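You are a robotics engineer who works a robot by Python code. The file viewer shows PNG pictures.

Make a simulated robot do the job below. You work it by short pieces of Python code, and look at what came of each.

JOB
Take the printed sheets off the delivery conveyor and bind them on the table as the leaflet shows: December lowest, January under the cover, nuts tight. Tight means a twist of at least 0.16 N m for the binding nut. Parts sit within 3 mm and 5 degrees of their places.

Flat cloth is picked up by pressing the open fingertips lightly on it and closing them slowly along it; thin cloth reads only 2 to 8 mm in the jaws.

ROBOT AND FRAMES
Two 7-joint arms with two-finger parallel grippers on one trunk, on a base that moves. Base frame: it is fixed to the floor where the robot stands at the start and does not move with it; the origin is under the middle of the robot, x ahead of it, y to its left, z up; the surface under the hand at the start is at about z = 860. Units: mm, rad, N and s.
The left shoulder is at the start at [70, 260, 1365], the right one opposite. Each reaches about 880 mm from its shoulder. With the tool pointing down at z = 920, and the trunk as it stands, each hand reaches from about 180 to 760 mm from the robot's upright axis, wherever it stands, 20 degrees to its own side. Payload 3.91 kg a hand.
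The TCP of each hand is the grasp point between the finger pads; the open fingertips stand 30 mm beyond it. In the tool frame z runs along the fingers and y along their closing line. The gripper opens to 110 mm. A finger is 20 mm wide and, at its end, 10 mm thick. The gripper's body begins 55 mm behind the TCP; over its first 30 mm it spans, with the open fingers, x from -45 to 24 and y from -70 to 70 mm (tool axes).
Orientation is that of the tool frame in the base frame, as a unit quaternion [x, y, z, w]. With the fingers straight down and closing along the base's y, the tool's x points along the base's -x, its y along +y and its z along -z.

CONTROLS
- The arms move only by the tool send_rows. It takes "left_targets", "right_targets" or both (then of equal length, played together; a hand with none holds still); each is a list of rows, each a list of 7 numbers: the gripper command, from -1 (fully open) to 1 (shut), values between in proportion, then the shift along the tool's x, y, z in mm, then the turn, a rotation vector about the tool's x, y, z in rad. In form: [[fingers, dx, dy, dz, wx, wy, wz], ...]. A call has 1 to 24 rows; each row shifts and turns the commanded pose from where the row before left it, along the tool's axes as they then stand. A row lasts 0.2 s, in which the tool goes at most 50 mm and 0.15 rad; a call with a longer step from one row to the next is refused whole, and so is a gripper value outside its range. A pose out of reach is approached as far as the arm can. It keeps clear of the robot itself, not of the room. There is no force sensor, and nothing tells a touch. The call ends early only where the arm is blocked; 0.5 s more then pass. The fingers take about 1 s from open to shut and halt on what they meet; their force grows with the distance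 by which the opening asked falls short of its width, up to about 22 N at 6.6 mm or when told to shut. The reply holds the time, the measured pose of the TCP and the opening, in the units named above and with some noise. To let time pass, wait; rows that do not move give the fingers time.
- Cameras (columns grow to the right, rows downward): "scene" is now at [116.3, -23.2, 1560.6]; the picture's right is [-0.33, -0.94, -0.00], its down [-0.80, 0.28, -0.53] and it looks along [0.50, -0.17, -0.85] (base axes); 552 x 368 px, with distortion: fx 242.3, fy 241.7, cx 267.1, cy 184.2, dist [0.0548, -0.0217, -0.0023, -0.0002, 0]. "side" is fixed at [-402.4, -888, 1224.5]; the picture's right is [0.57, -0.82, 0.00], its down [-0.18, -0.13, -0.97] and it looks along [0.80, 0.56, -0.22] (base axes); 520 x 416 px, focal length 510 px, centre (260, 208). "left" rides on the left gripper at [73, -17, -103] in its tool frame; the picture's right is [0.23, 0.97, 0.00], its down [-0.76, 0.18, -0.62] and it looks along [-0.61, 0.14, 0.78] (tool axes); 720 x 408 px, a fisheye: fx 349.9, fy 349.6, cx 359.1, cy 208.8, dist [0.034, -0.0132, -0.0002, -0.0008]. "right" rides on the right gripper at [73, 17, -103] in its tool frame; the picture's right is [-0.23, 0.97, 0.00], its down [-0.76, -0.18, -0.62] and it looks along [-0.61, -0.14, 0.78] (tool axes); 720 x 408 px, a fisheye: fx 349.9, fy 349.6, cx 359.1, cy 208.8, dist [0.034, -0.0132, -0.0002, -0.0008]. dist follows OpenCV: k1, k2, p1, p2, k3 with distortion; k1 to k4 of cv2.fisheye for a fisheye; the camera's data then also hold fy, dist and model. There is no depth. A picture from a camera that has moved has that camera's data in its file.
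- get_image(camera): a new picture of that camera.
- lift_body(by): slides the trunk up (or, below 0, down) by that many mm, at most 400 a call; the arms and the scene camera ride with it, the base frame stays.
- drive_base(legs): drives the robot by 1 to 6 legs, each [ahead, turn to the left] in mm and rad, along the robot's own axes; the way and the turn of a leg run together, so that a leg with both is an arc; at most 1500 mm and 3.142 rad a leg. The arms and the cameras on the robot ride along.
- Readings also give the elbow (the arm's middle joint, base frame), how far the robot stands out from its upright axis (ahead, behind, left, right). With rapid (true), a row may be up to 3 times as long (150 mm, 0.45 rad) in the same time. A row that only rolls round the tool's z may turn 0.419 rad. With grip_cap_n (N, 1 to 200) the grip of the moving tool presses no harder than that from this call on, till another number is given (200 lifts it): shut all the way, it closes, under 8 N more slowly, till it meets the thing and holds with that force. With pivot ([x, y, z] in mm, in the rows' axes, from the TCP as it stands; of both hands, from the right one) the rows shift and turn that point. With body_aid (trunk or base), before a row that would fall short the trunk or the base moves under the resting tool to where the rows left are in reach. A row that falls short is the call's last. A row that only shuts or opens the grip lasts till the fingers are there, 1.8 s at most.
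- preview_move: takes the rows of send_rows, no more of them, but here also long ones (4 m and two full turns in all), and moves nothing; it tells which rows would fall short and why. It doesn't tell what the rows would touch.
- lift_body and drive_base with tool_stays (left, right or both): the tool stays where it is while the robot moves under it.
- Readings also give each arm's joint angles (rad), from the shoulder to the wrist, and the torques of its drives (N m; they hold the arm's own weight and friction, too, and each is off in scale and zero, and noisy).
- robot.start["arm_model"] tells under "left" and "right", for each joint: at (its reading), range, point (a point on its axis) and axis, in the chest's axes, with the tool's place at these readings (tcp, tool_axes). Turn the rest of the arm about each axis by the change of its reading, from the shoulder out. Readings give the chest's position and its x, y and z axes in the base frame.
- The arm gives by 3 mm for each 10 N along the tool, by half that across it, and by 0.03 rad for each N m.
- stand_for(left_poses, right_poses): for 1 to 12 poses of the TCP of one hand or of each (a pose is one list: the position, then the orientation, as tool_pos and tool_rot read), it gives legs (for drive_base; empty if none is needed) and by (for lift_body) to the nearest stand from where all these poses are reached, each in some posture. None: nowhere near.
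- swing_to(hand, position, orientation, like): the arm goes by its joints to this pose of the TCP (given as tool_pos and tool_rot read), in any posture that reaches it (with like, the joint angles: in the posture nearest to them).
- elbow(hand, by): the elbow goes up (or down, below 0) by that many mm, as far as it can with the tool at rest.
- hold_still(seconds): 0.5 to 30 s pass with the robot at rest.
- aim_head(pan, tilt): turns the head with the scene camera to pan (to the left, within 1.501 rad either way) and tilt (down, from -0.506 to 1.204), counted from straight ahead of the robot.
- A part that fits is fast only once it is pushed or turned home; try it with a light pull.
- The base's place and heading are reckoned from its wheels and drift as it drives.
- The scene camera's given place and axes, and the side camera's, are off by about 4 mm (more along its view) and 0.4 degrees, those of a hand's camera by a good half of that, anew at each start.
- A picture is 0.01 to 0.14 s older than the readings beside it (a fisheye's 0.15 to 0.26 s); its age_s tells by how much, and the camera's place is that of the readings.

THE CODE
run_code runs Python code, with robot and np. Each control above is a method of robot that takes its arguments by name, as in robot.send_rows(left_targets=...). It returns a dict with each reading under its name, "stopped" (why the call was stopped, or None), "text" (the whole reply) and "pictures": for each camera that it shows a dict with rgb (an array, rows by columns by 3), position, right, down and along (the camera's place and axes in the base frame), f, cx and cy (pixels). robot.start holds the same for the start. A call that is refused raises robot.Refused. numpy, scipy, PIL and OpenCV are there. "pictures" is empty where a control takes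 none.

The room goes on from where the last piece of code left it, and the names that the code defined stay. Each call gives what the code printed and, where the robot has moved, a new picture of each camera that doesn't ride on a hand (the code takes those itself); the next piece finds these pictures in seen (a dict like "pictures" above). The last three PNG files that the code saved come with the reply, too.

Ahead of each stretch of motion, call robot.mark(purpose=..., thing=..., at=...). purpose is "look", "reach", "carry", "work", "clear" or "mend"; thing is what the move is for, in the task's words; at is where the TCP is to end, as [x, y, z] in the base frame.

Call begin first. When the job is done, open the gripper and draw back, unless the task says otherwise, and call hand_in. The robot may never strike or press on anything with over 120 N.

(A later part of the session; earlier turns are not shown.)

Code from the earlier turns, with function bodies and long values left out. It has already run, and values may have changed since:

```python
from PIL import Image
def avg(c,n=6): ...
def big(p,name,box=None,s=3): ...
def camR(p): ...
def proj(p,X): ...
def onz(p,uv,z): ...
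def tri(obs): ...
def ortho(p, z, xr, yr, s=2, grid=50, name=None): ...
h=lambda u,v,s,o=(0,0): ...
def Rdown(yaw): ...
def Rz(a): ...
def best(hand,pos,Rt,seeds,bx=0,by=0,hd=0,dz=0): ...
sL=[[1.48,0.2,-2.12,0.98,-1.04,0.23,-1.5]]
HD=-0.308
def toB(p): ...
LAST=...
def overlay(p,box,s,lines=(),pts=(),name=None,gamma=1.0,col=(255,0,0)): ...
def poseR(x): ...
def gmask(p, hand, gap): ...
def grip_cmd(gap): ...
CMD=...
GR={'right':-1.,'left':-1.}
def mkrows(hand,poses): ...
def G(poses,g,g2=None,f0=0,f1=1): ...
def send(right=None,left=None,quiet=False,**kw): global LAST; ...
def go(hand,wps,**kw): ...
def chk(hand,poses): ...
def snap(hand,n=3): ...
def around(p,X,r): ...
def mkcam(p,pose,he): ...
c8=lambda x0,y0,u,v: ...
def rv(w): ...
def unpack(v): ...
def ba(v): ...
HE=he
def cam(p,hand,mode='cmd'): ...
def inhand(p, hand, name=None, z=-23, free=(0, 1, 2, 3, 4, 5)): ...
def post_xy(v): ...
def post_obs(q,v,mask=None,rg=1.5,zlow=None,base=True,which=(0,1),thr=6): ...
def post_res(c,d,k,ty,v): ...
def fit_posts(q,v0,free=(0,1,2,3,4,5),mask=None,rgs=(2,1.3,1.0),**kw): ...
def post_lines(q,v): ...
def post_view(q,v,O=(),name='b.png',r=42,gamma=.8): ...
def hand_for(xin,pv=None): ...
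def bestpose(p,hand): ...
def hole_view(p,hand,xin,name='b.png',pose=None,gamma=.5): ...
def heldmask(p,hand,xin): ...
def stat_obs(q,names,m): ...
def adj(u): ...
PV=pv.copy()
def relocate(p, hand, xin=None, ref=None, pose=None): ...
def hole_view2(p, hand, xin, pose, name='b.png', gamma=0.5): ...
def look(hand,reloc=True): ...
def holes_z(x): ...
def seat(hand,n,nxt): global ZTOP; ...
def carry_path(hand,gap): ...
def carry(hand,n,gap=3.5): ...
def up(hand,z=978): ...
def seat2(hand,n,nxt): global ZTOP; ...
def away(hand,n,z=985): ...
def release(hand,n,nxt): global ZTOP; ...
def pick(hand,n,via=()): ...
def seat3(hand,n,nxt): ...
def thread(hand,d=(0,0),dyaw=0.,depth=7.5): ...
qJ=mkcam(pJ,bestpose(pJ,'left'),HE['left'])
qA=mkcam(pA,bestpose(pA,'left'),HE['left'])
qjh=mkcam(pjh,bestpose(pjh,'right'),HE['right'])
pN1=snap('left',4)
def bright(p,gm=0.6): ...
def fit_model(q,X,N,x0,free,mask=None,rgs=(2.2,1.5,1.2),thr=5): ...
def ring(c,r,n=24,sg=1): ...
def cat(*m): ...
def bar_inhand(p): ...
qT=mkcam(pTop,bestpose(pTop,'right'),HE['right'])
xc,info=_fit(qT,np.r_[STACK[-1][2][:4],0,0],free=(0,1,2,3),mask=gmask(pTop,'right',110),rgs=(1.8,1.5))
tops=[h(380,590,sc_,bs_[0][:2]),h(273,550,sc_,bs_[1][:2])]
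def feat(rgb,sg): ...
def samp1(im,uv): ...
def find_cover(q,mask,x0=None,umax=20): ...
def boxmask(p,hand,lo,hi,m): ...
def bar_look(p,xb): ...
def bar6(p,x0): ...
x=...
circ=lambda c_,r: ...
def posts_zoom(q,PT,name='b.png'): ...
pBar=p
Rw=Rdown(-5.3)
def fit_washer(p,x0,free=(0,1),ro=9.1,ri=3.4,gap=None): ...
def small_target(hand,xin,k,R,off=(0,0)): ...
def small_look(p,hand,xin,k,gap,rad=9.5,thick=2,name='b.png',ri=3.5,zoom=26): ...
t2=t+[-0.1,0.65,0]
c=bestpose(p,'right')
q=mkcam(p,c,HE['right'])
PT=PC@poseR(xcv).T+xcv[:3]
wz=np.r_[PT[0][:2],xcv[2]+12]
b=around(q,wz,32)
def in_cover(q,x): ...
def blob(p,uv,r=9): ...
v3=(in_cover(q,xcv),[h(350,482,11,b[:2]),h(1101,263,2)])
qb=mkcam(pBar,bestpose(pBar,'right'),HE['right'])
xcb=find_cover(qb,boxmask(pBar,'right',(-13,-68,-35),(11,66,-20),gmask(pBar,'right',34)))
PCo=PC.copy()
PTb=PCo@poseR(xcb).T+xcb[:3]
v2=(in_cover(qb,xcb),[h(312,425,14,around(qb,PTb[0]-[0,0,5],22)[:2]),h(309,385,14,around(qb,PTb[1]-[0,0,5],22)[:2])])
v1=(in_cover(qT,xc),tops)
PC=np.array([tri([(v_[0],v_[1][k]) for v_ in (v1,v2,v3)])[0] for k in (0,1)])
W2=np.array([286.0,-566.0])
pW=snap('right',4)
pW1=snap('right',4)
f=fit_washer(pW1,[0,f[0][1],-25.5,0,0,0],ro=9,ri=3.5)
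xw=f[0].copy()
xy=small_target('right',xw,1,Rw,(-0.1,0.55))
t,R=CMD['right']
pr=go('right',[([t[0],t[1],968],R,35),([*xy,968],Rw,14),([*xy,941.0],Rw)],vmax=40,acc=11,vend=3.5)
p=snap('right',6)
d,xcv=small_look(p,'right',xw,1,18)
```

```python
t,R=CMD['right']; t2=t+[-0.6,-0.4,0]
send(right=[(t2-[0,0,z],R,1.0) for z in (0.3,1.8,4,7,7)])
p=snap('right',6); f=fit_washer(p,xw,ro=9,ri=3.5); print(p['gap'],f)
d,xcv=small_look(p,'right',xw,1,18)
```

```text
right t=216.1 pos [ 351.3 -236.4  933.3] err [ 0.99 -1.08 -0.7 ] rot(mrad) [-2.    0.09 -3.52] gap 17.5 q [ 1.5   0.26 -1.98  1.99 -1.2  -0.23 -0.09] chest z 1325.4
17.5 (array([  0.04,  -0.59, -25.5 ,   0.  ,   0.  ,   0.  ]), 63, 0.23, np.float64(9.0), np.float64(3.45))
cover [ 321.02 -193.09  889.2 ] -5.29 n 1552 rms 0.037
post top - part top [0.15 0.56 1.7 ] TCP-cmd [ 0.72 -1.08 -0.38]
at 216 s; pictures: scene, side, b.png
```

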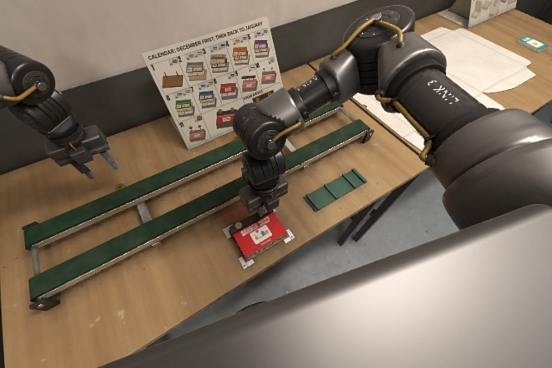

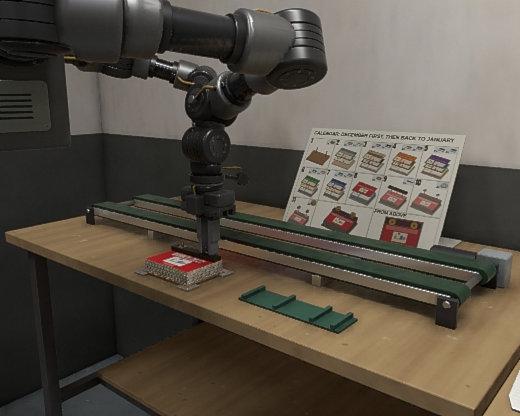

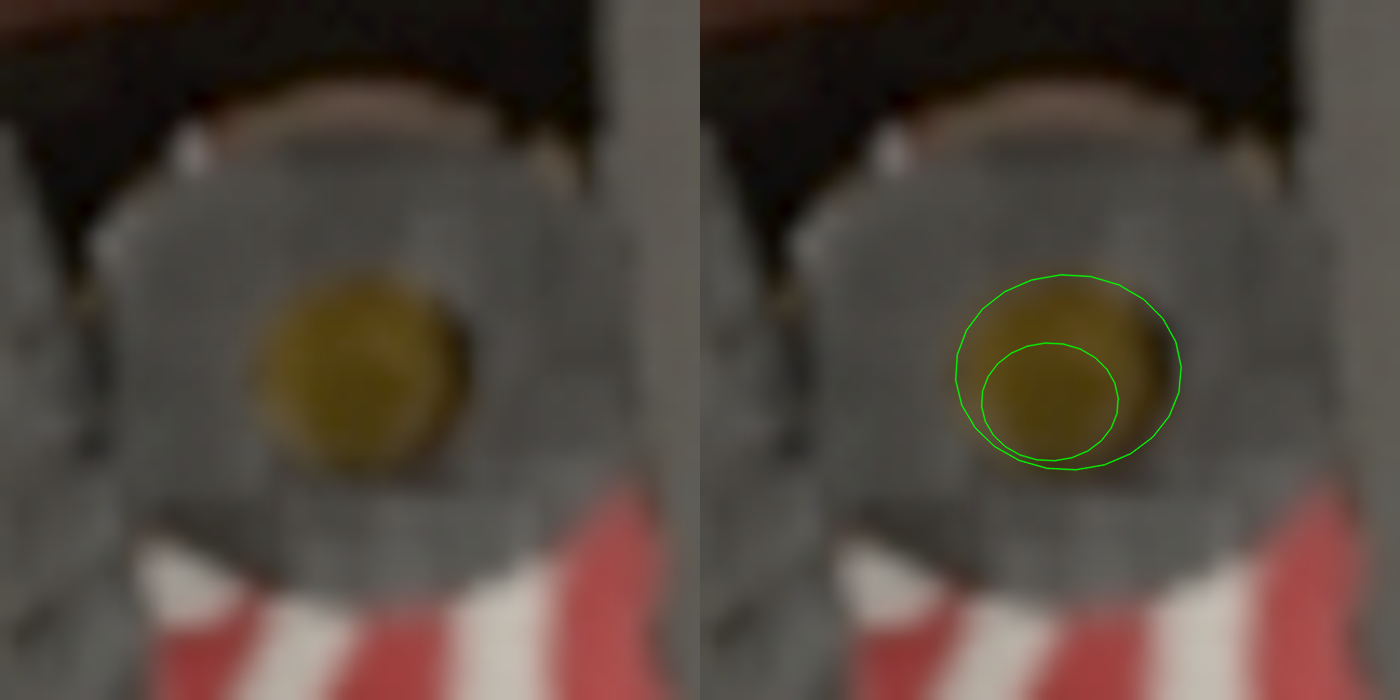

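```python
t,R=CMD['right']
send(right=[(t+[0,0.4,-z],R,1.0) for z in (1.5,3.2,4.0)],quiet=True)
robot.mark(purpose='clear',thing='second washer',at=[656,-340,985])
send(right=[(*CMD['right'],grip_cmd(29))])
p=snap('right',5); c=bestpose(p,'right'); q=mkcam(p,c,HE['right']); xcv=find_cover(q,gmask(p,'right',29),umax=15); PT=PC@poseR(xcv).T+xcv[:3]
wz=np.r_[PT[1][:2],xcv[2]+12]; b=around(q,wz,32)
Image.fromarray(np.hstack([overlay(q,b,11,gamma=.6),overlay(q,b,11,[circ(PT[1],2.1),circ(wz,9)],gamma=.6,col=(0,255,0))])).save('b.png'); big(bright(p,.8),'a.png',None,1.5)
qN=mkcam(pN1,bestpose(pN1,'left'),HE['left']); print('nut2',tri([(qjh,h(415,217,1.5)),(qN,h(1055,303,1.5))]),'nut1',tri([(qJ,h(337,133,1.5)),(qA,h(365,353,1.5)),(qN,h(539.5,127,1.5))]))
NUT2=np.array([656.5,-340.3]); Rn2=Rdown(-185)
t,R=CMD['right']; mid=(t[:2]+NUT2)/2
pr=go('right',[([t[0],t[1],975],R,25),([*mid,975],Rdown(-100)),([*NUT2,975],Rn2,20),([*NUT2,892],Rn2)]); chk('right',pr)
print(best('right',[*NUT2,892],Rn2,[[1.5,0,-2.2,.6,-1.1,.4,2]],hd=HD,dz=-40))
```

```text
right t=217.6 pos [ 351.2 -235.1  931.7] err [ 0.89 -0.18  1.7 ] rot(mrad) [-2.    0.09 -3.52] gap 29.2 q [ 1.5   0.26 -1.98  1.98 -1.2  -0.24 -0.09] chest z 1325.4
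cover [ 320.35 -192.24  891.09] -5.25 n 1930 rms 0.037
nut2 (array([ 657.27, -339.27,  870.72]), [array([ 0.4, -0. ]), array([ 0.2, -0.1])]) nut1 (array([696.01,  61.21, 873.89]), [array([ 0.6, -0.2]), array([-0.2,  0.2]), array([ 0.1, -0.3])])
right preview: right hand would fall short: row 13, 14, 15, 16 (row 13: joint 3 at its end (1 is at the shoulder); short by 27.0 mm and 0.279 rad; the last pose is in reach with the trunk moved by -100.0 mm; with body_aid the robot looks for a place from which the rows are in reach)
(np.float64(-41.217912917271065), array([ 1.37, -0.18, -2.57,  0.33, -0.8 ,  0.73,  2.31]), array([ 427.16, -175.85, 1227.07]))
at 218 s; pictures: scene, side, b.png, a.png
```

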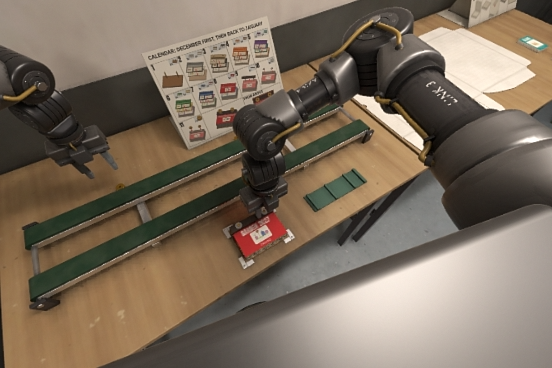

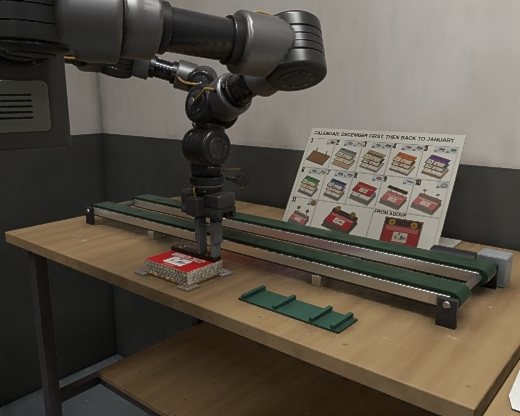

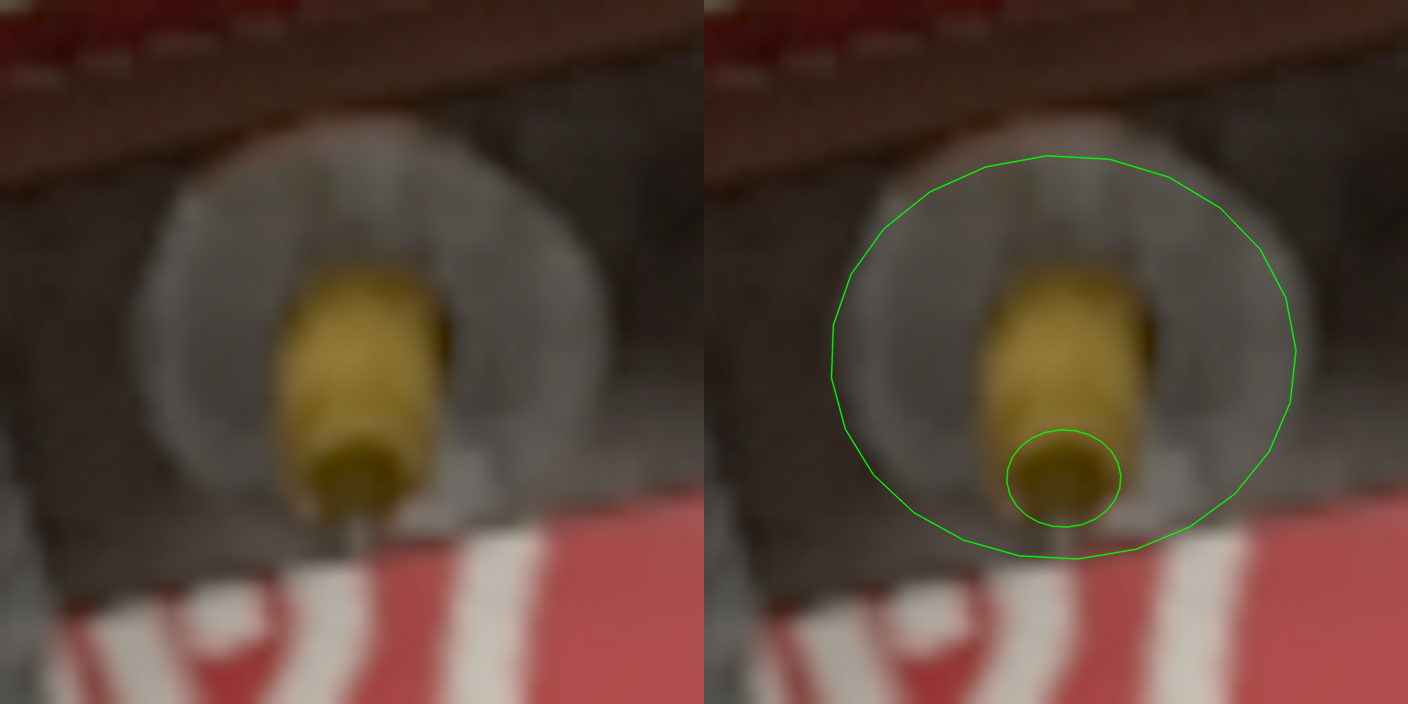

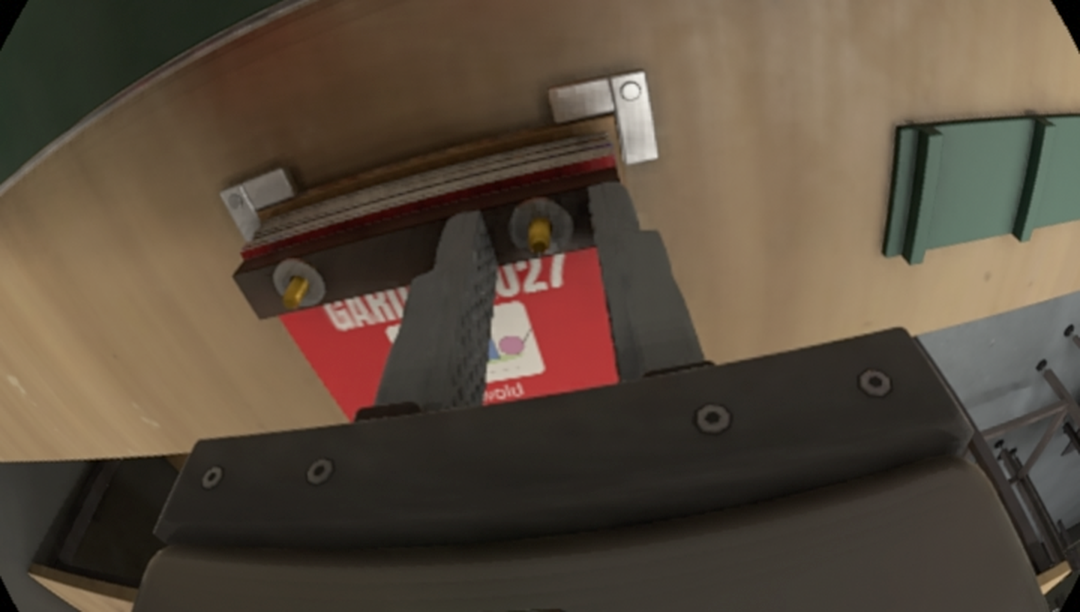

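```python
NUT2=np.array([657.0,-339.6]); NUT1=np.array([696.1,61.3])
sRn=[[1.5,0,-2.2,.6,-1.1,.4,2],[1.6,.2,-2,2,-1.2,-.2,0]]
for hd,dz in [(HD,-100),(HD,-140),(HD,-180),(HD,-220),(-0.2,-40),(-0.15,-40),(-0.1,-40),(-0.2,-90)]:
    kw=dict(hd=hd,dz=dz)
    print(hd,dz,'R nut',[round(float(best('right',[*NUT2,z_],Rn2,sRn,**kw)[0]),2) for z_ in (892,965)],'R post',[round(float(best('right',[352,-235,z_],Rw,sRn,**kw)[0]),2) for z_ in (930,970)],
      'L nut',[round(float(best('left',[*NUT1,z_],Rw,sL,**kw)[0]),2) for z_ in (892,985)],'L post',[round(float(best('left',[359,-155,z_],Rw,sL,**kw)[0]),2) for z_ in (930,970)])
print(best('right',[*NUT2,892],Rn2,sRn,hd=HD,dz=-180),best('right',[*NUT2,892],Rn2,sRn,hd=-0.15,dz=-40))
print(LAST['trunk travel left (down, up)'])
```

```text
-0.308 -100 R nut [-30.04, -22.26] R post [0.41, 0.36] L nut [0.39, 0.34] L post [0.22, 0.23]
-0.308 -140 R nut [-24.93, -20.86] R post [0.36, 0.32] L nut [0.37, 0.32] L post [0.23, 0.24]
-0.308 -180 R nut [-21.86, -21.47] R post [0.32, 0.3] L nut [0.35, 0.3] L post [0.24, 0.26]
-0.308 -220 R nut [-20.82, -24.07] R post [0.3, 0.3] L nut [0.33, 0.27] L post [0.26, 0.27]
-0.2 -40 R nut [-19.04, -6.19] R post [0.41, 0.34] L nut [0.3, 0.35] L post [0.13, 0.13]
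-0.15 -40 R nut [-8.79, 0.1] R post [0.37, 0.29] L nut [0.04, 0.32] L post [0.08, 0.08]
-0.1 -40 R nut [0.05, 0.31] R post [0.32, 0.24] L nut [-9.65, 0.15] L post [0.04, 0.04]
-0.2 -90 R nut [-9.46, 0.0] R post [0.32, 0.26] L nut [0.36, 0.33] L post [0.13, 0.13]
(np.float64(-21.86482963087668), array([ 1.62, -0.18, -2.57,  0.43, -0.98,  0.88,  2.25]), array([ 439.95, -173.74, 1178.27])) (np.float64(-8.785117115010703), array([ 1.37, -0.03, -2.57,  0.34, -0.84,  0.77,  2.3 ]), array([ 435.01, -232.9 , 1223.8 ]))
[-836.0, 104.0]
at 218 s; pictures: none, as the robot has not moved
```

```python
for hd in (-0.05,0.0):
    kw=dict(hd=hd,dz=-40); print(hd,[round(float(best('right',[*NUT2,z_],Rn2,sRn,**kw)[0]),2) for z_ in (892,965)],[round(float(best('right',[352,-235,z_],Rw,sRn,**kw)[0]),2) for z_ in (930,970)])
TURN=0.26; wait=(Rz(-TURN)@[*NUT2,985]); Rwait=Rz(-TURN)@Rn2; print(wait)
t,R=CMD['right']; mid=(t[:2]+wait[:2])/2
pr=go('right',[([t[0],t[1],975],R,25),([*mid,980],Rdown(-103)),(wait,Rwait)],vmax=40,acc=12,wmax=0.145); print(len(pr))
o=robot.preview_move(right_targets=mkrows('right',G(pr[1::2]+pr[-1:],0)))['text']; print(o); assert 'every row' in o
robot.mark(purpose='clear',thing='second washer',at=[float(v_) for v_ in wait])
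send(right=G(pr,grip_cmd(29),grip_cmd(42),0.3,0.8))
# first nut, measured from the left hand's picture above it
def fit_nut(q,x0,free=(0,1),ro=12.3,ri=3.3,m=None,inner=True):
    X,N=cat(ring((0,0,0),ro,48),ring((0,0,0),ri,24,sg=-1)) if inner else ring((0,0,0),ro,48)
    return fit_model(q,X,N,x0,free,m,rgs=(2.2,1.4,1.0),thr=8)
pN1=snap('left',5); qN=mkcam(pN1,bestpose(pN1,'left'),HE['left']); f=fit_nut(qN,[*NUT1,873.5,0,0,0]); print(f)
ortho(qN,873.5,(670,725),(35,90),14,grid=5,name='a.png'); big(pN1,'b.png',(325,50,395,120),12)
```

```text
-0.05 [0.3, 0.35] [0.28, 0.2]
0.0 [0.41, 0.36] [0.24, 0.15]
[ 547.61 -497.09  985.  ]
28
every row is in reach
right t=223.2 pos [ 527.9 -470.2  985.1] err [0.44 0.11 1.12] rot(mrad) [ 2.   -0.    5.82] gap 41.6 q [ 1.56  0.38 -1.9   0.97 -1.28  0.18  1.88] chest z 1324.3
right t=224.4 pos [ 547.6 -496.8  986.1] err [-0.01  0.29  1.1 ] rot(mrad) [ 2.9  -6.6  -0.46] gap 41.6 q [ 1.55  0.29 -1.97  0.7  -1.29  0.3   2.06] chest z 1318.2
(array([694.38,  61.16, 873.5 ,   0.  ,   0.  ,   0.  ]), 72, 0.29)
at 224 s; pictures: scene, side, a.png, b.png
```

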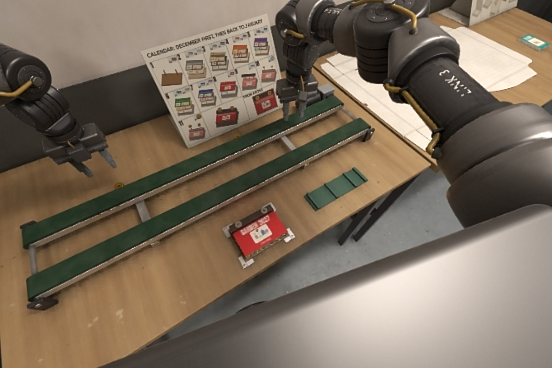

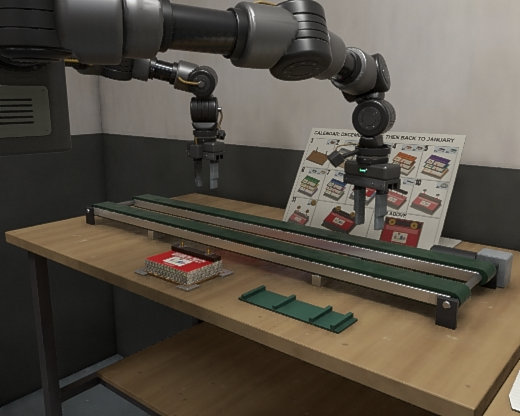

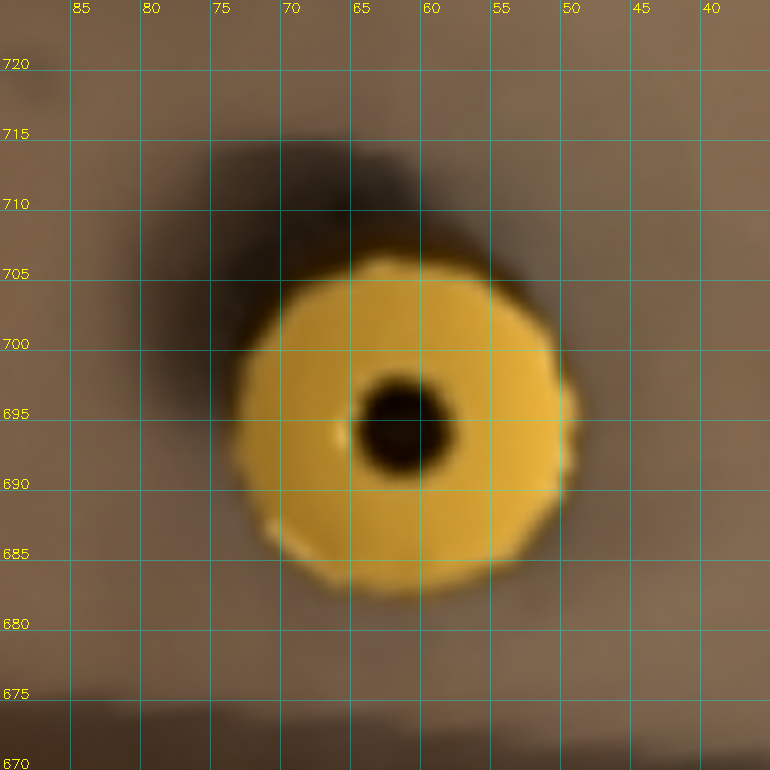

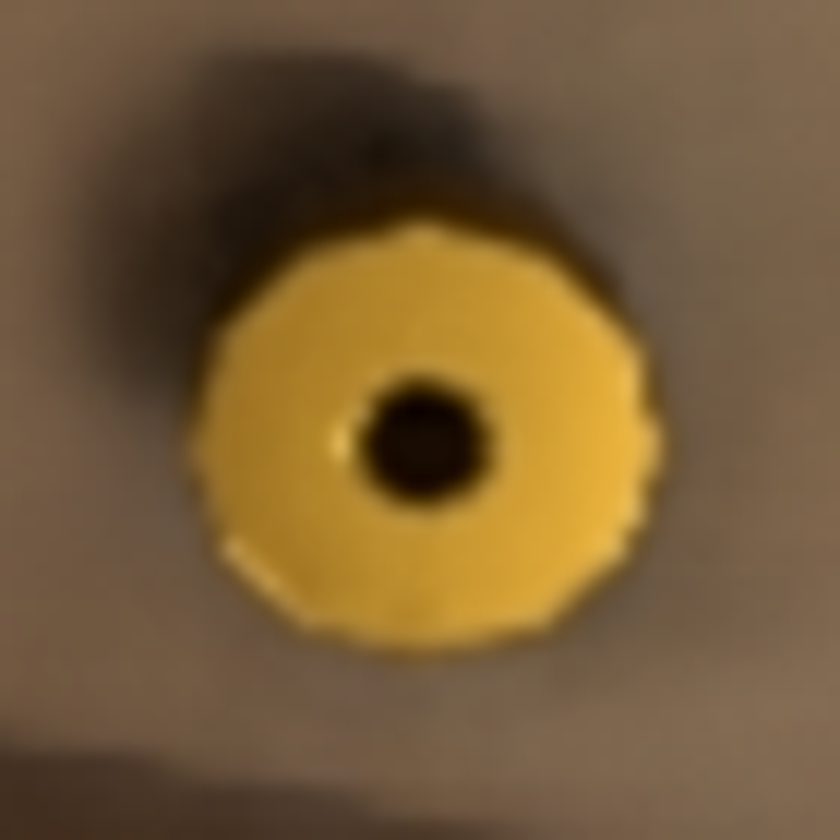

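```python
Rn1=Rdown(-9); robot.mark(purpose='reach',thing='first binding nut',at=[695.3,61.2,893])
pl=go('left',[([695.3,61.2,940],Rn1),([695.3,61.2,893],Rn1)],vmax=25,acc=9,vend=3.5); chk('left',pl)
send(left=G(pl+pl[-1:],grip_cmd(50),grip_cmd(38),0,0.6))
pn=snap('left',5); q=mkcam(pn,(np.zeros(3),Rdown(-90)),HE['left'])
for z in (-19,-20,-21): print(z,fit_nut(q,[0,0,z,0,0,0],ro=12.1,ri=3.6))
qw=mkcam(pn,bestpose(pn,'left'),HE['left']); f=fit_nut(q,[0,0,-20,0,0,0],ro=12.1,ri=3.6); uvn=proj(q,f[0][:3])
print(tri([(qJ,h(337,133,1.5)),(qA,h(365,353,1.5)),(qN,proj(qN,[694.38,61.16,873.5])),(qw,uvn)]))
big(bright(pn,.8),'a.png',None,2); ortho(bright(q,.8),-20,(-25,25),(-25,25),16,grid=5,name='b.png');
```

```text
left preview: every row is in reach
left t=226.5 pos [694.3  62.1 892.3] err [-1.   0.9 -0.7] rot(mrad) [ 4.3   3.67 -1.07] gap 38.3 q [ 1.41  0.28 -1.97  0.82 -1.15  0.18 -0.82] chest z 1318.2
-19 (array([ -0.62,  -2.32, -19.  ,   0.  ,   0.  ,   0.  ]), 72, 0.28)
-20 (array([ -0.73,  -1.79, -20.  ,   0.  ,   0.  ,   0.  ]), 72, 0.23)
-21 (array([ -0.85,  -1.23, -21.  ,   0.  ,   0.  ,   0.  ]), 72, 0.23)
(array([695.72,  61.22, 874.11]), [array([1., 0.]), array([0.1, 0.5]), array([ 0.2, -1.7]), array([0.7, 1.3])])
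at 227 s; pictures: scene, side, a.png, b.png
```

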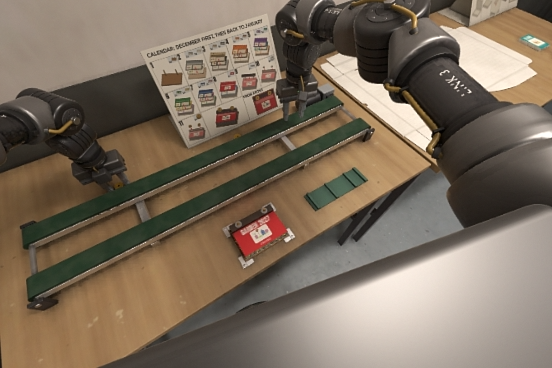

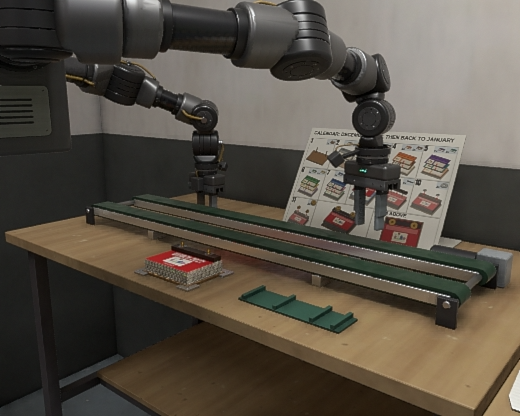

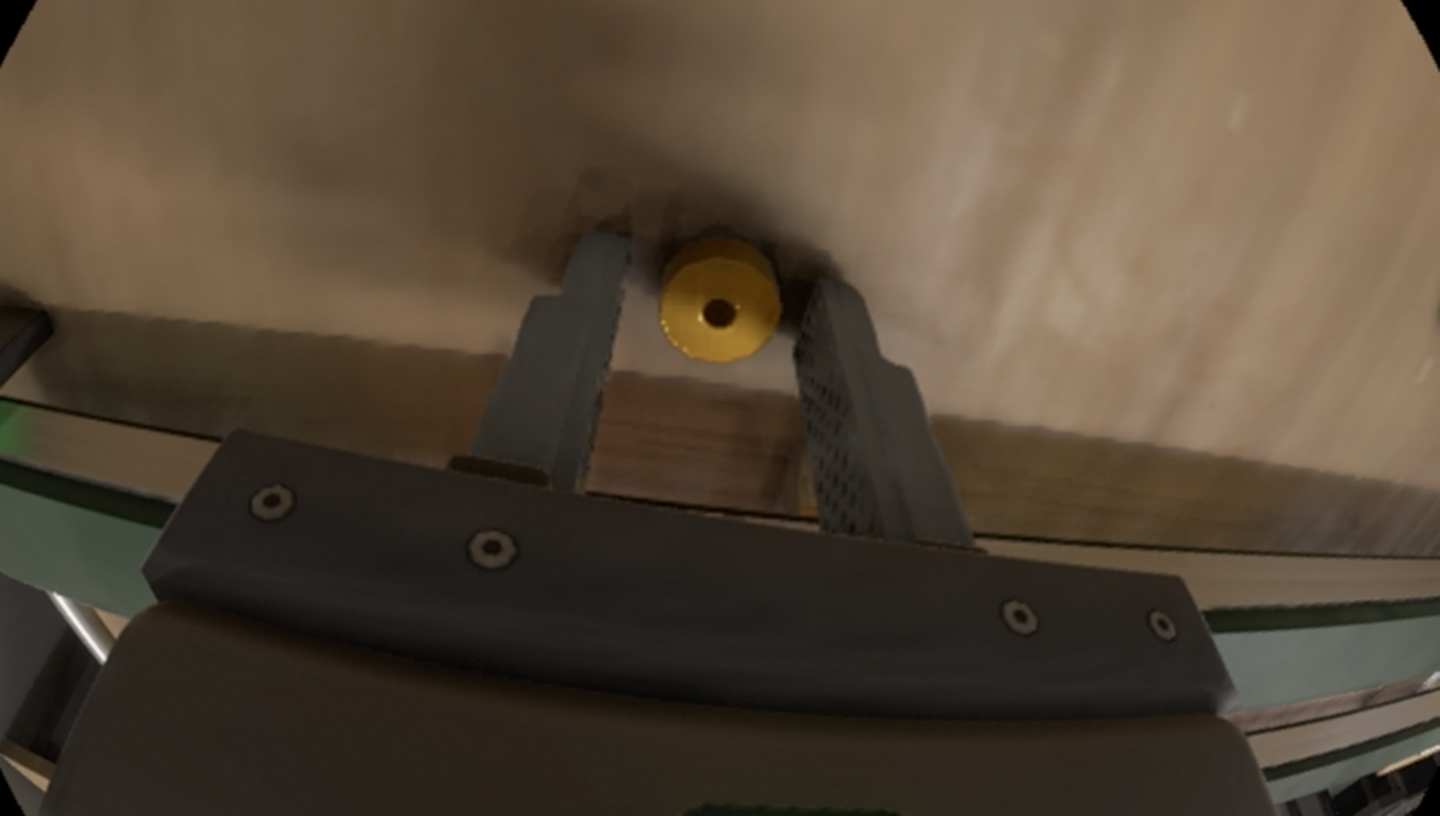

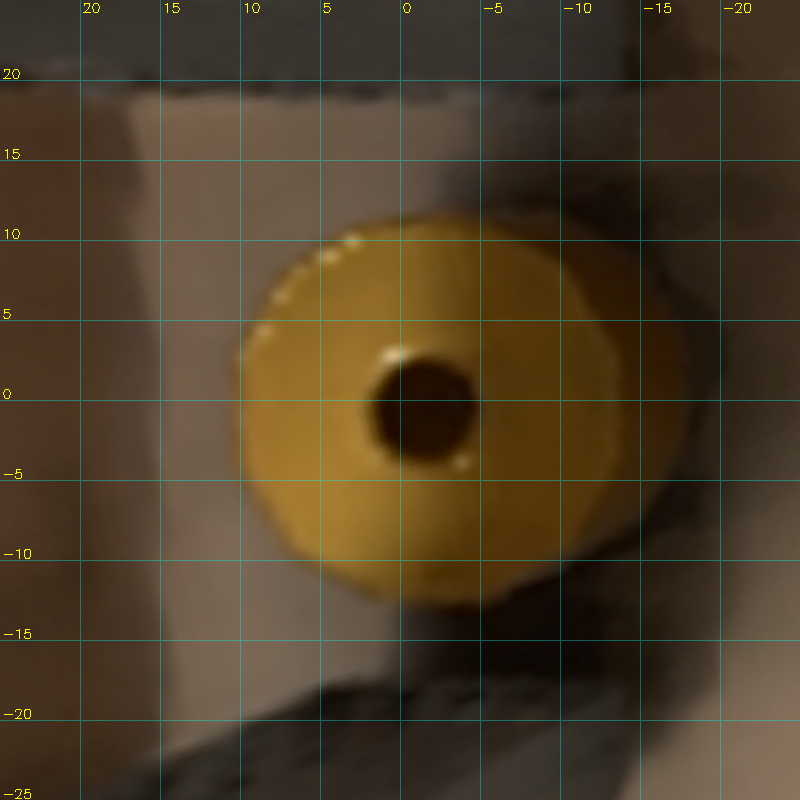

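```python
import inspect
print(CMD['left'], GR)
p=snap('left',4)
big(p,'a.png',(200,60,560,340),3)
print(LAST['text'])
```

```text
(array([695.3,  61.2, 893. ]), array([[ 0.99, -0.16,  0.  ],
       [-0.16, -0.99, -0.  ],
       [ 0.  ,  0.  , -1.  ]])) {'right': 0.23636363636363633, 'left': 0.3090909090909091}
t: 226.5
left_tool_pos: [694.3, 62.1, 892.3]
left_tool_rot: [0.997, -0.079, -0.002, -0.002]
left_finger_gap: 38.3
left_joint angles: [1.414, 0.284, -1.969, 0.819, -1.145, 0.18, -0.817]
left_joint torques: [27.01, 0.65, 4.34, -0.4, 0.24, 0.07, -0.24]
left_elbow: [518.3, 190.0, 1246.1]
right_tool_pos: [547.7, -496.8, 986.0]
right_tool_rot: [0.172, 0.985, 0.001, 0.003]
right_finger_gap: 41.6
right_joint angles: [1.555, 0.29, -1.97, 0.7, -1.286, 0.295, 2.063]
right_joint torques: [30.31, -0.38, 3.16, -1.08, -0.05, 0.07, -0.01]
right_elbow: [314.2, -459.0, 1302.3]
left joints allow a turn about the tool's z of: [2.618, -4.363]
trunk travel left (down, up): [-827.0, 113.0]
robot x, y, heading: [1.5, -0.4, -0.308]
stands out: [741.0, 284.0, 419.0, 419.0]
chest position: [-0.6, -0.2, 1318.2]
chest axes: [[0.9522, -0.3054, -0.0003], [0.3054, 0.9522, 0.0001], [0.0002, -0.0002, 1.0]]
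head pan, tilt: [-0.333, 1.007]
at 227 s; pictures: a.png
```

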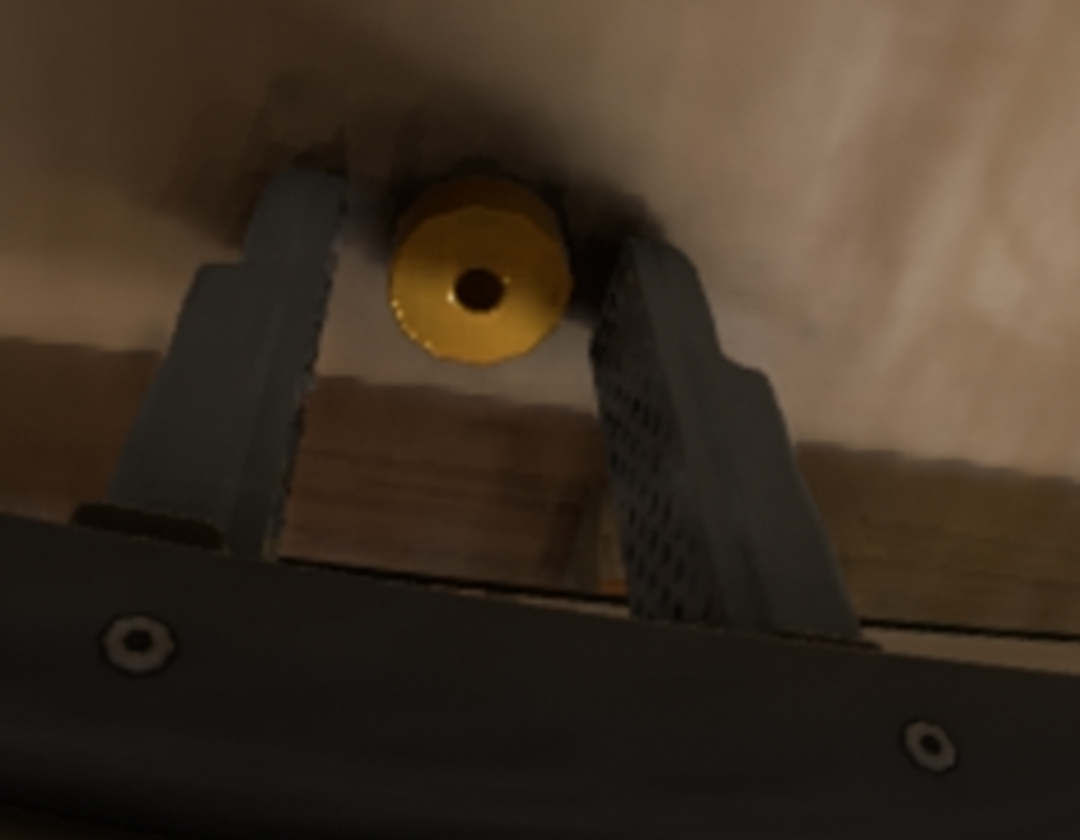

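```python
q=mkcam(p,(np.zeros(3),Rdown(-90)),HE['left'])
for z in (-18.5,-19.5,-20.5):
    print(z,fit_nut(q,np.array([-0.6,-1.8,z,0,0,0.]),free=(0,1),ro=12.1,ri=3.6))
```

```text
-18.5 (array([ -0.57,  -2.61, -18.5 ,   0.  ,   0.  ,   0.  ]), 72, 0.29)
-19.5 (array([ -0.69,  -2.05, -19.5 ,   0.  ,   0.  ,   0.  ]), 72, 0.23)
-20.5 (array([ -0.8 ,  -1.51, -20.5 ,   0.  ,   0.  ,   0.  ]), 72, 0.21)
at 227 s; pictures: none, as the robot has not moved
```

```python
P0,R0=CMD['left']; P1=P0+R0[:,0]*2.0
robot.mark(purpose='reach',thing='binding nut',at=list(P1))
send(left=[(P1,R0,grip_cmd(32)),(P1,R0,grip_cmd(28)),(P1,R0,1),(P1,R0,1)],grip_cap_n=200)
p=snap('left',4); big(p,'a.png',(200,60,560,340),3)
q=mkcam(p,(np.zeros(3),Rdown(-90)),HE['left'])
for z in (-18.5,-19.5,-20.5):
    print(z,fit_nut(q,np.array([0,0,z,0,0,0.]),free=(0,1),ro=12.1,ri=3.6))
print(LAST['left_joint torques'])
```

```text
left t=227.8 pos [696.6  60.4 893.7] err [-0.68 -0.49  0.7 ] rot(mrad) [ 4.3   3.67 -3.06] gap 22.4 q [ 1.42  0.28 -1.97  0.8  -1.15  0.19 -0.82] chest z 1318.2
-18.5 (array([ -0.29,  -0.33, -18.5 ,   0.  ,   0.  ,   0.  ]), 71, 0.29)
-19.5 (array([ -0.4 ,   0.24, -19.5 ,   0.  ,   0.  ,   0.  ]), 71, 0.22)
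-20.5 (array([ -0.57,   0.73, -20.5 ,   0.  ,   0.  ,   0.  ]), 71, 0.2)
[26.8, 0.75, 4.43, 0.46, 0.18, 0.07, -0.21]
at 228 s; pictures: scene, side, a.png
```

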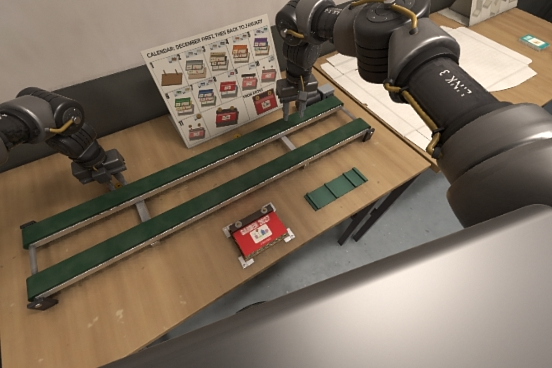

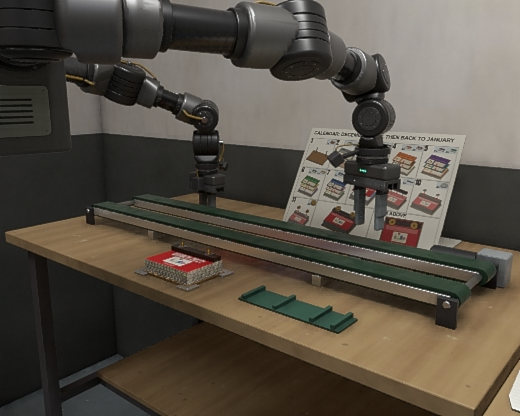

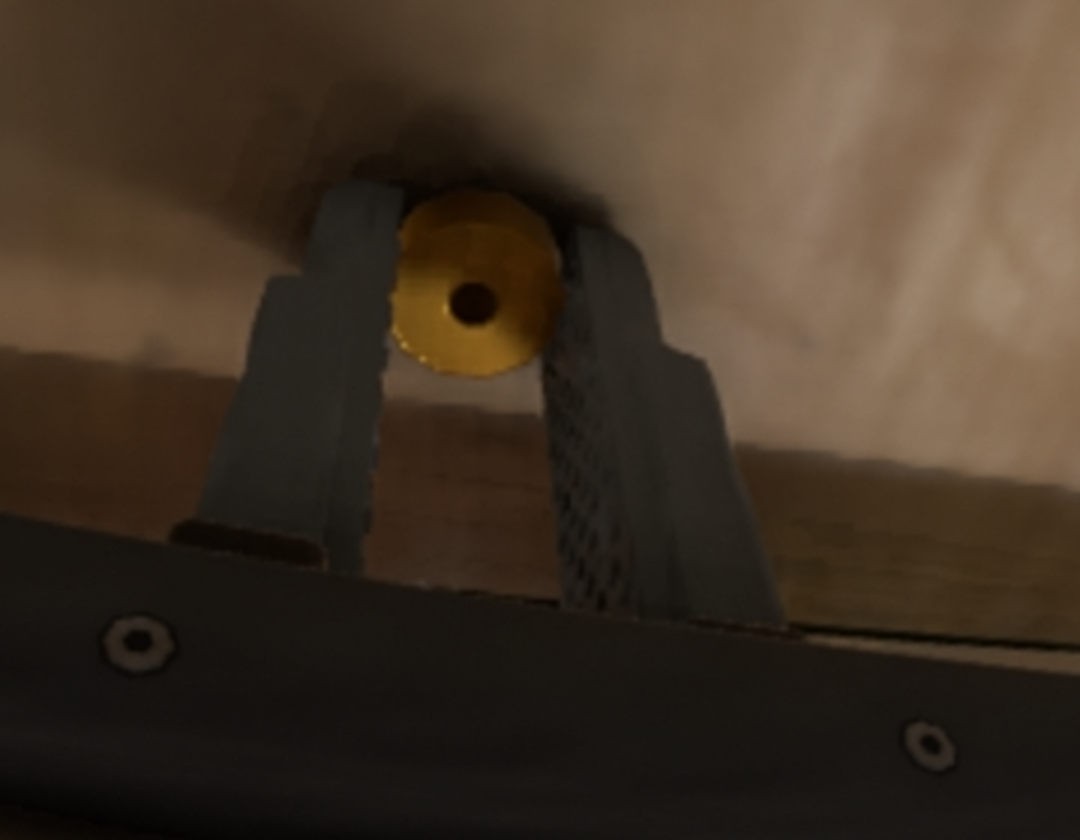

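```python
xin=np.array([-0.4,0.1,-19.8,0,0,0.])
Rs1=Rdown(120); T=post_xy(PV)[0]+np.array([-0.4,0.0])
P0,R0=CMD['left']
ps=go('left',[(np.r_[P0[:2],985],R0,45),(np.r_[(P0[:2]+T)/2,1000],Rdown(55),60),(np.r_[T,1000],Rs1,22),(np.r_[T,972],Rs1)],vmax=42,acc=14,vend=7)
print(len(ps)); 
for a in ps: print(np.round(a[0]),round(np.degrees(np.arctan2(a[1][1,0],a[1][0,0]))),end=' | ')
chk('left',ps)
for yw in (120,60,0,-95,-180,-200): print(yw,best('left',np.r_[T,940],Rdown(yw),[np.r_[LAST['left_joint angles'][:6],-1.0+np.radians(yw+95)]],hd=HD,dz=-47))
print(robot.start['arm_model']['left'])
```

```text
24
[697.  61. 901.] -9 | [697.  61. 921.] -9 | [696.  60. 955.] -9 | [681.  50. 981.] -7 | [669.  43. 987.] 1 | [650.  30. 989.] 9 | [629.  17. 991.] 17 | [608.   4. 993.] 25 | [588.  -9. 995.] 32 | [567. -22. 996.] 40 | [547. -35. 998.] 48 | [526. -48. 999.] 56 | [ 506.  -61. 1000.] 64 | [ 486.  -74. 1000.] 71 | [ 465.  -87. 1000.] 79 | [ 445. -100. 1000.] 87 | [ 425. -113. 1000.] 95 | [ 405. -126. 1000.] 102 | [ 386. -138. 1000.] 109 | [ 373. -146. 1000.] 115 | [ 369. -149.  998.] 120 | [ 360. -155.  987.] 120 | [ 359. -155.  976.] 120 | [ 359. -155.  972.] 120 | left preview: every row is in reach
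120 (np.float64(0.23079442711809087), array([ 1.56, -0.17, -1.99,  1.73, -1.16, -0.07,  2.72]), array([ 438.16,  168.35, 1302.33]))
60 (np.float64(0.21907096113582405), array([ 1.59, -0.18, -2.03,  1.74, -1.12, -0.06,  1.69]), array([ 437.45,  164.5 , 1310.96]))
0 (np.float64(0.21905286836209364), array([ 1.59, -0.18, -2.03,  1.74, -1.12, -0.06,  0.64]), array([ 437.45,  164.49, 1310.96]))
-95 (np.float64(0.21900988634652171), array([ 1.59, -0.18, -2.03,  1.74, -1.12, -0.06, -1.02]), array([ 437.45,  164.47, 1310.96]))
-180 (np.float64(0.21664058377400686), array([ 1.59, -0.18, -2.03,  1.74, -1.11, -0.05, -2.5 ]), array([ 437.27,  163.7 , 1312.62]))
-200 (np.float64(0.18266993831638564), array([ 1.66, -0.22, -2.12,  1.75, -1.  , -0.01, -2.81]), array([ 433.88,  152.57, 1333.65]))
{'at': [2.2239, -0.07383, -2.1101, 1.79961, -0.85556, 0.51121, -2.83145], 'range': [[-1.15192, 2.96706], [-0.40143, 2.56563], [-2.56563, 2.56563], [0.03491, 2.51327], [-1.46608, 1.46608], [-2.00713, 2.00713], [-3.00197, 3.00197]], 'point': [[69.8, 188.1, 0.0], [69.8, 260.5, 0.0], [159.7, 252.1, 68.8], [377.6, 206.1, 215.5], [420.8, 8.3, 98.0], [456.9, -3.3, 30.4], [456.9, -3.3, -24.6]], 'axis': [[0.0, -1.0, 0.0002], [-0.6077, 0.0002, 0.7941], [-0.792, 0.0736, -0.6061], [0.5516, 0.5119, -0.6586], [-0.8307, 0.2659, -0.4891], [0.3049, 0.9524, -0.0001], [0.0001, 0.0, 1.0]], 'slides': [False, False, False, False, False, False, False], 'tcp': [456.9, -3.3, -159.6], 'tool_axes': [[-1.0, -0.0004, 0.0001], [-0.0004, 1.0, 0.0], [-0.0001, 0.0, -1.0]]}
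at 228 s; pictures: scene, side
```

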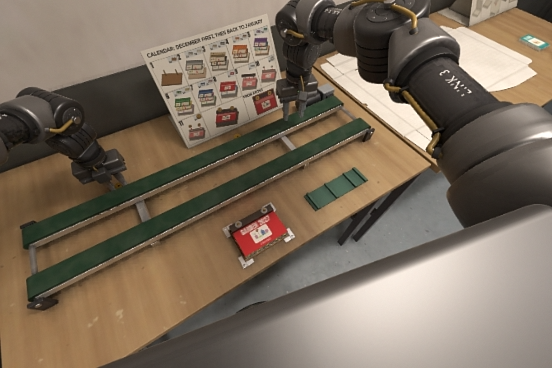

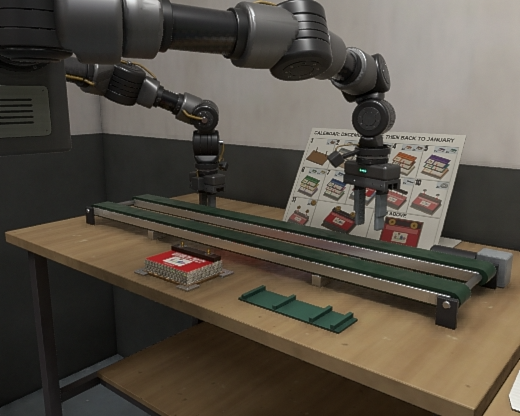

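```python
Rs1=Rdown(110)
ps=go('left',[(np.r_[P0[:2],985],R0,45),(np.r_[(P0[:2]+T)/2,1000],Rdown(52),60),(np.r_[T,1000],Rs1,22),(np.r_[T,972],Rs1)],vmax=42,acc=14,vend=7)
robot.mark(purpose='carry',thing='binding nut',at=[*T,936])
send(left=G(ps+[ps[-1]],1))
p=snap('left',5); big(p,'a.png',(160,0,600,340),2.5)
q=mkcam(p,(np.zeros(3),Rdown(-90)),HE['left'])
for z in (-18.5,-19.5,-20.5):
    print(z,fit_nut(q,np.array([0,0,z,0,0,0.]),free=(0,1),ro=12.1,ri=3.6))
print(LAST['left_joint torques'])
d,x=small_look(p,'left',xin,0,22.4,rad=12.5,thick=13,zoom=45); print(x)
```

```text
left t=232.9 pos [ 358.2 -154.2  973. ] err [-0.56  1.22  1.  ] rot(mrad) [ 2.79  0.49 -0.87] gap 22.4 q [ 1.61 -0.15 -1.92  1.79 -1.22 -0.04  2.58] chest z 1319.8
-18.5 (array([ -0.35,  -0.08, -18.5 ,   0.  ,   0.  ,   0.  ]), 72, 0.29)
-19.5 (array([ -0.47,   0.51, -19.5 ,   0.  ,   0.  ,   0.  ]), 72, 0.29)
-20.5 (array([ -0.67,   1.1 , -20.5 ,   0.  ,   0.  ,   0.  ]), 72, 0.3)
[20.08, 0.44, 6.69, 1.12, 0.25, 0.02, -0.26]
cover [ 321.4  -192.97  891.35] -5.21 n 5731 rms 0.039
post top - part top [  1.8   -1.86 -40.86] TCP-cmd [-1.34  1.37  0.83]
Traceback (most recent call last):
  File "code86", line 10, in <module>
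    d,x=small_look(p,'left',xin,0,22.4,rad=12.5,thick=13,zoom=45); print(x)
        ~~~~~~~~~~^^^^^^^^^^^^^^^^^^^^^^^^^^^^^^^^^^^^^^^^^^^^^^^
  File "code73", line 9, in small_look
    Image.fromarray(np.hstack([overlay(q,b,s,gamma=.6),overlay(q,b,s,[circ(PT[k],2.1),circ(hc,ri)],gamma=.6,col=(0,255,0))])).save(name); return d,x
                                                                      ~~~~^^^^^^^^^^^
  File "code67", line 4, in <lambda>
    circ=lambda c_,r: np.c_[c_[0]+r*np.cos(a),c_[1]+r*np.sin(a),0*a+c_[2]]
                                    ~~~~~~^^^
ValueError: setting an array element with a sequence. The requested array has an inhomogeneous shape after 2 dimensions. The detected shape was (2, 3) + inhomogeneous part.
at 233 s; pictures: scene, side, a.png
```

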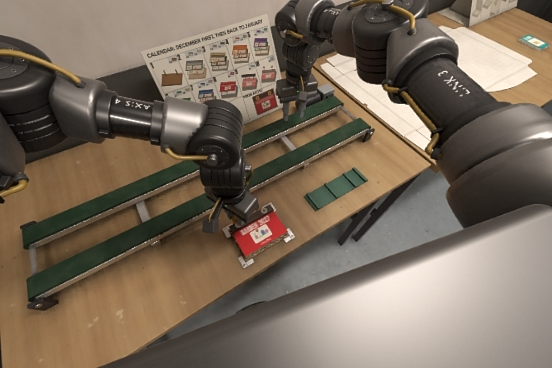

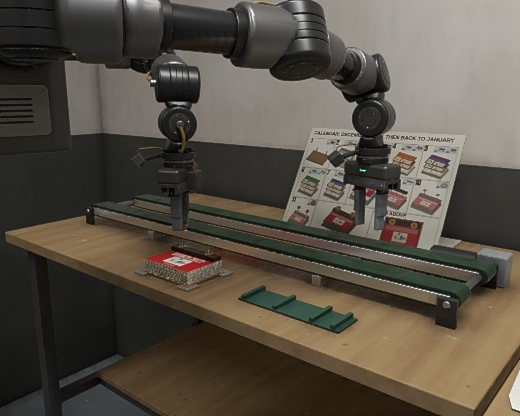

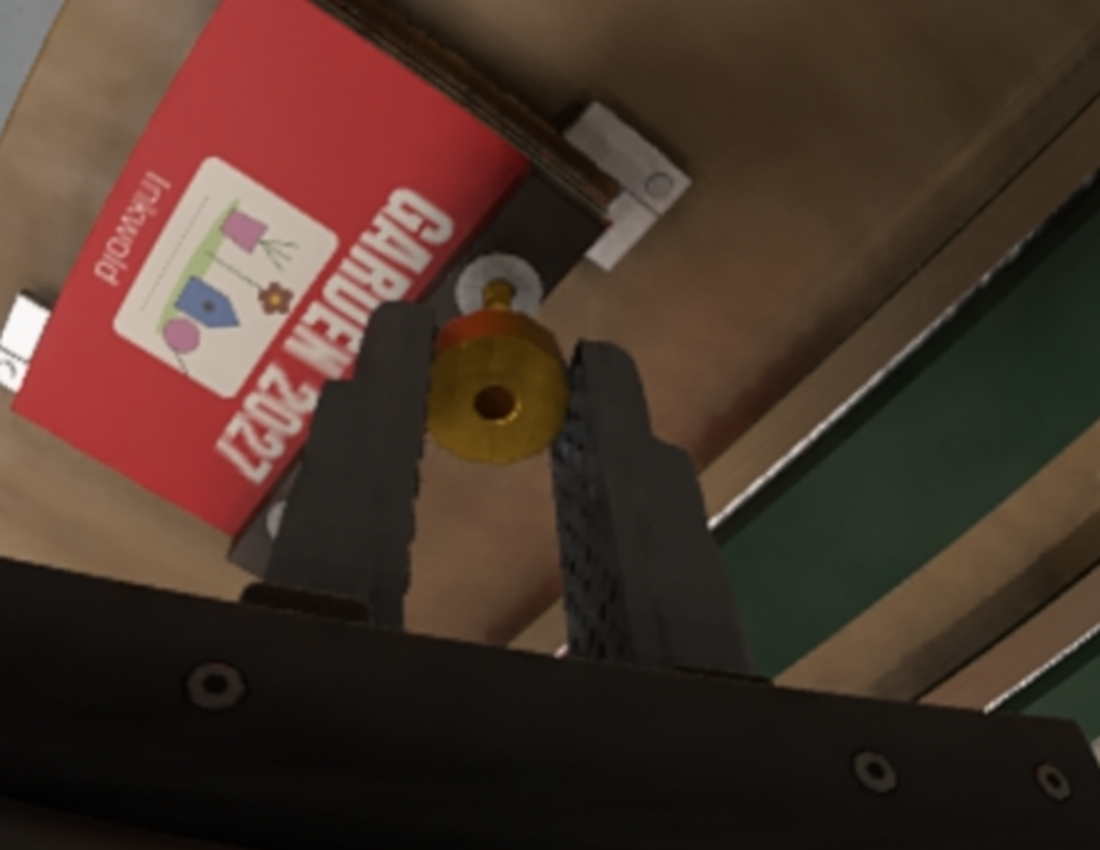

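```python
def circ(c_,r):
    t_=np.linspace(0,2*np.pi,60); return np.c_[c_[0]+r*np.cos(t_),c_[1]+r*np.sin(t_),0*t_+c_[2]]
xin=np.array([-0.4,0.4,-19.7,0,0,0.])
T1=T+np.array([1.1,-1.4])
ps=go('left',[(np.r_[T1,963],Rs1,3),(np.r_[T1,948.5],Rs1)],vmax=12,acc=8,vend=4)
send(left=G(ps+[ps[-1]],1))
p=snap('left',5)
d,x=small_look(p,'left',xin,0,22.4,rad=12.5,thick=13,zoom=45); print(x)
big(avg('side',6),'c.png',(150,205,235,275),12)
```

```text
left t=234.3 pos [ 358.8 -154.9  947.4] err [-1.06  1.92 -1.1 ] rot(mrad) [ 3.93  2.13 -3.65] gap 22.4 q [ 1.59 -0.16 -1.97  1.76 -1.18 -0.04  2.56] chest z 1309.6
cover [ 320.48 -192.57  889.7 ] -5.19 n 5634 rms 0.04
post top - part top [ -0.38  -0.12 -17.31] TCP-cmd [-1.29  1.71 -0.97]
[ 320.48 -192.57  889.7    -0.09    0.      0.  ]
at 234 s; pictures: scene, side, b.png, c.png
```

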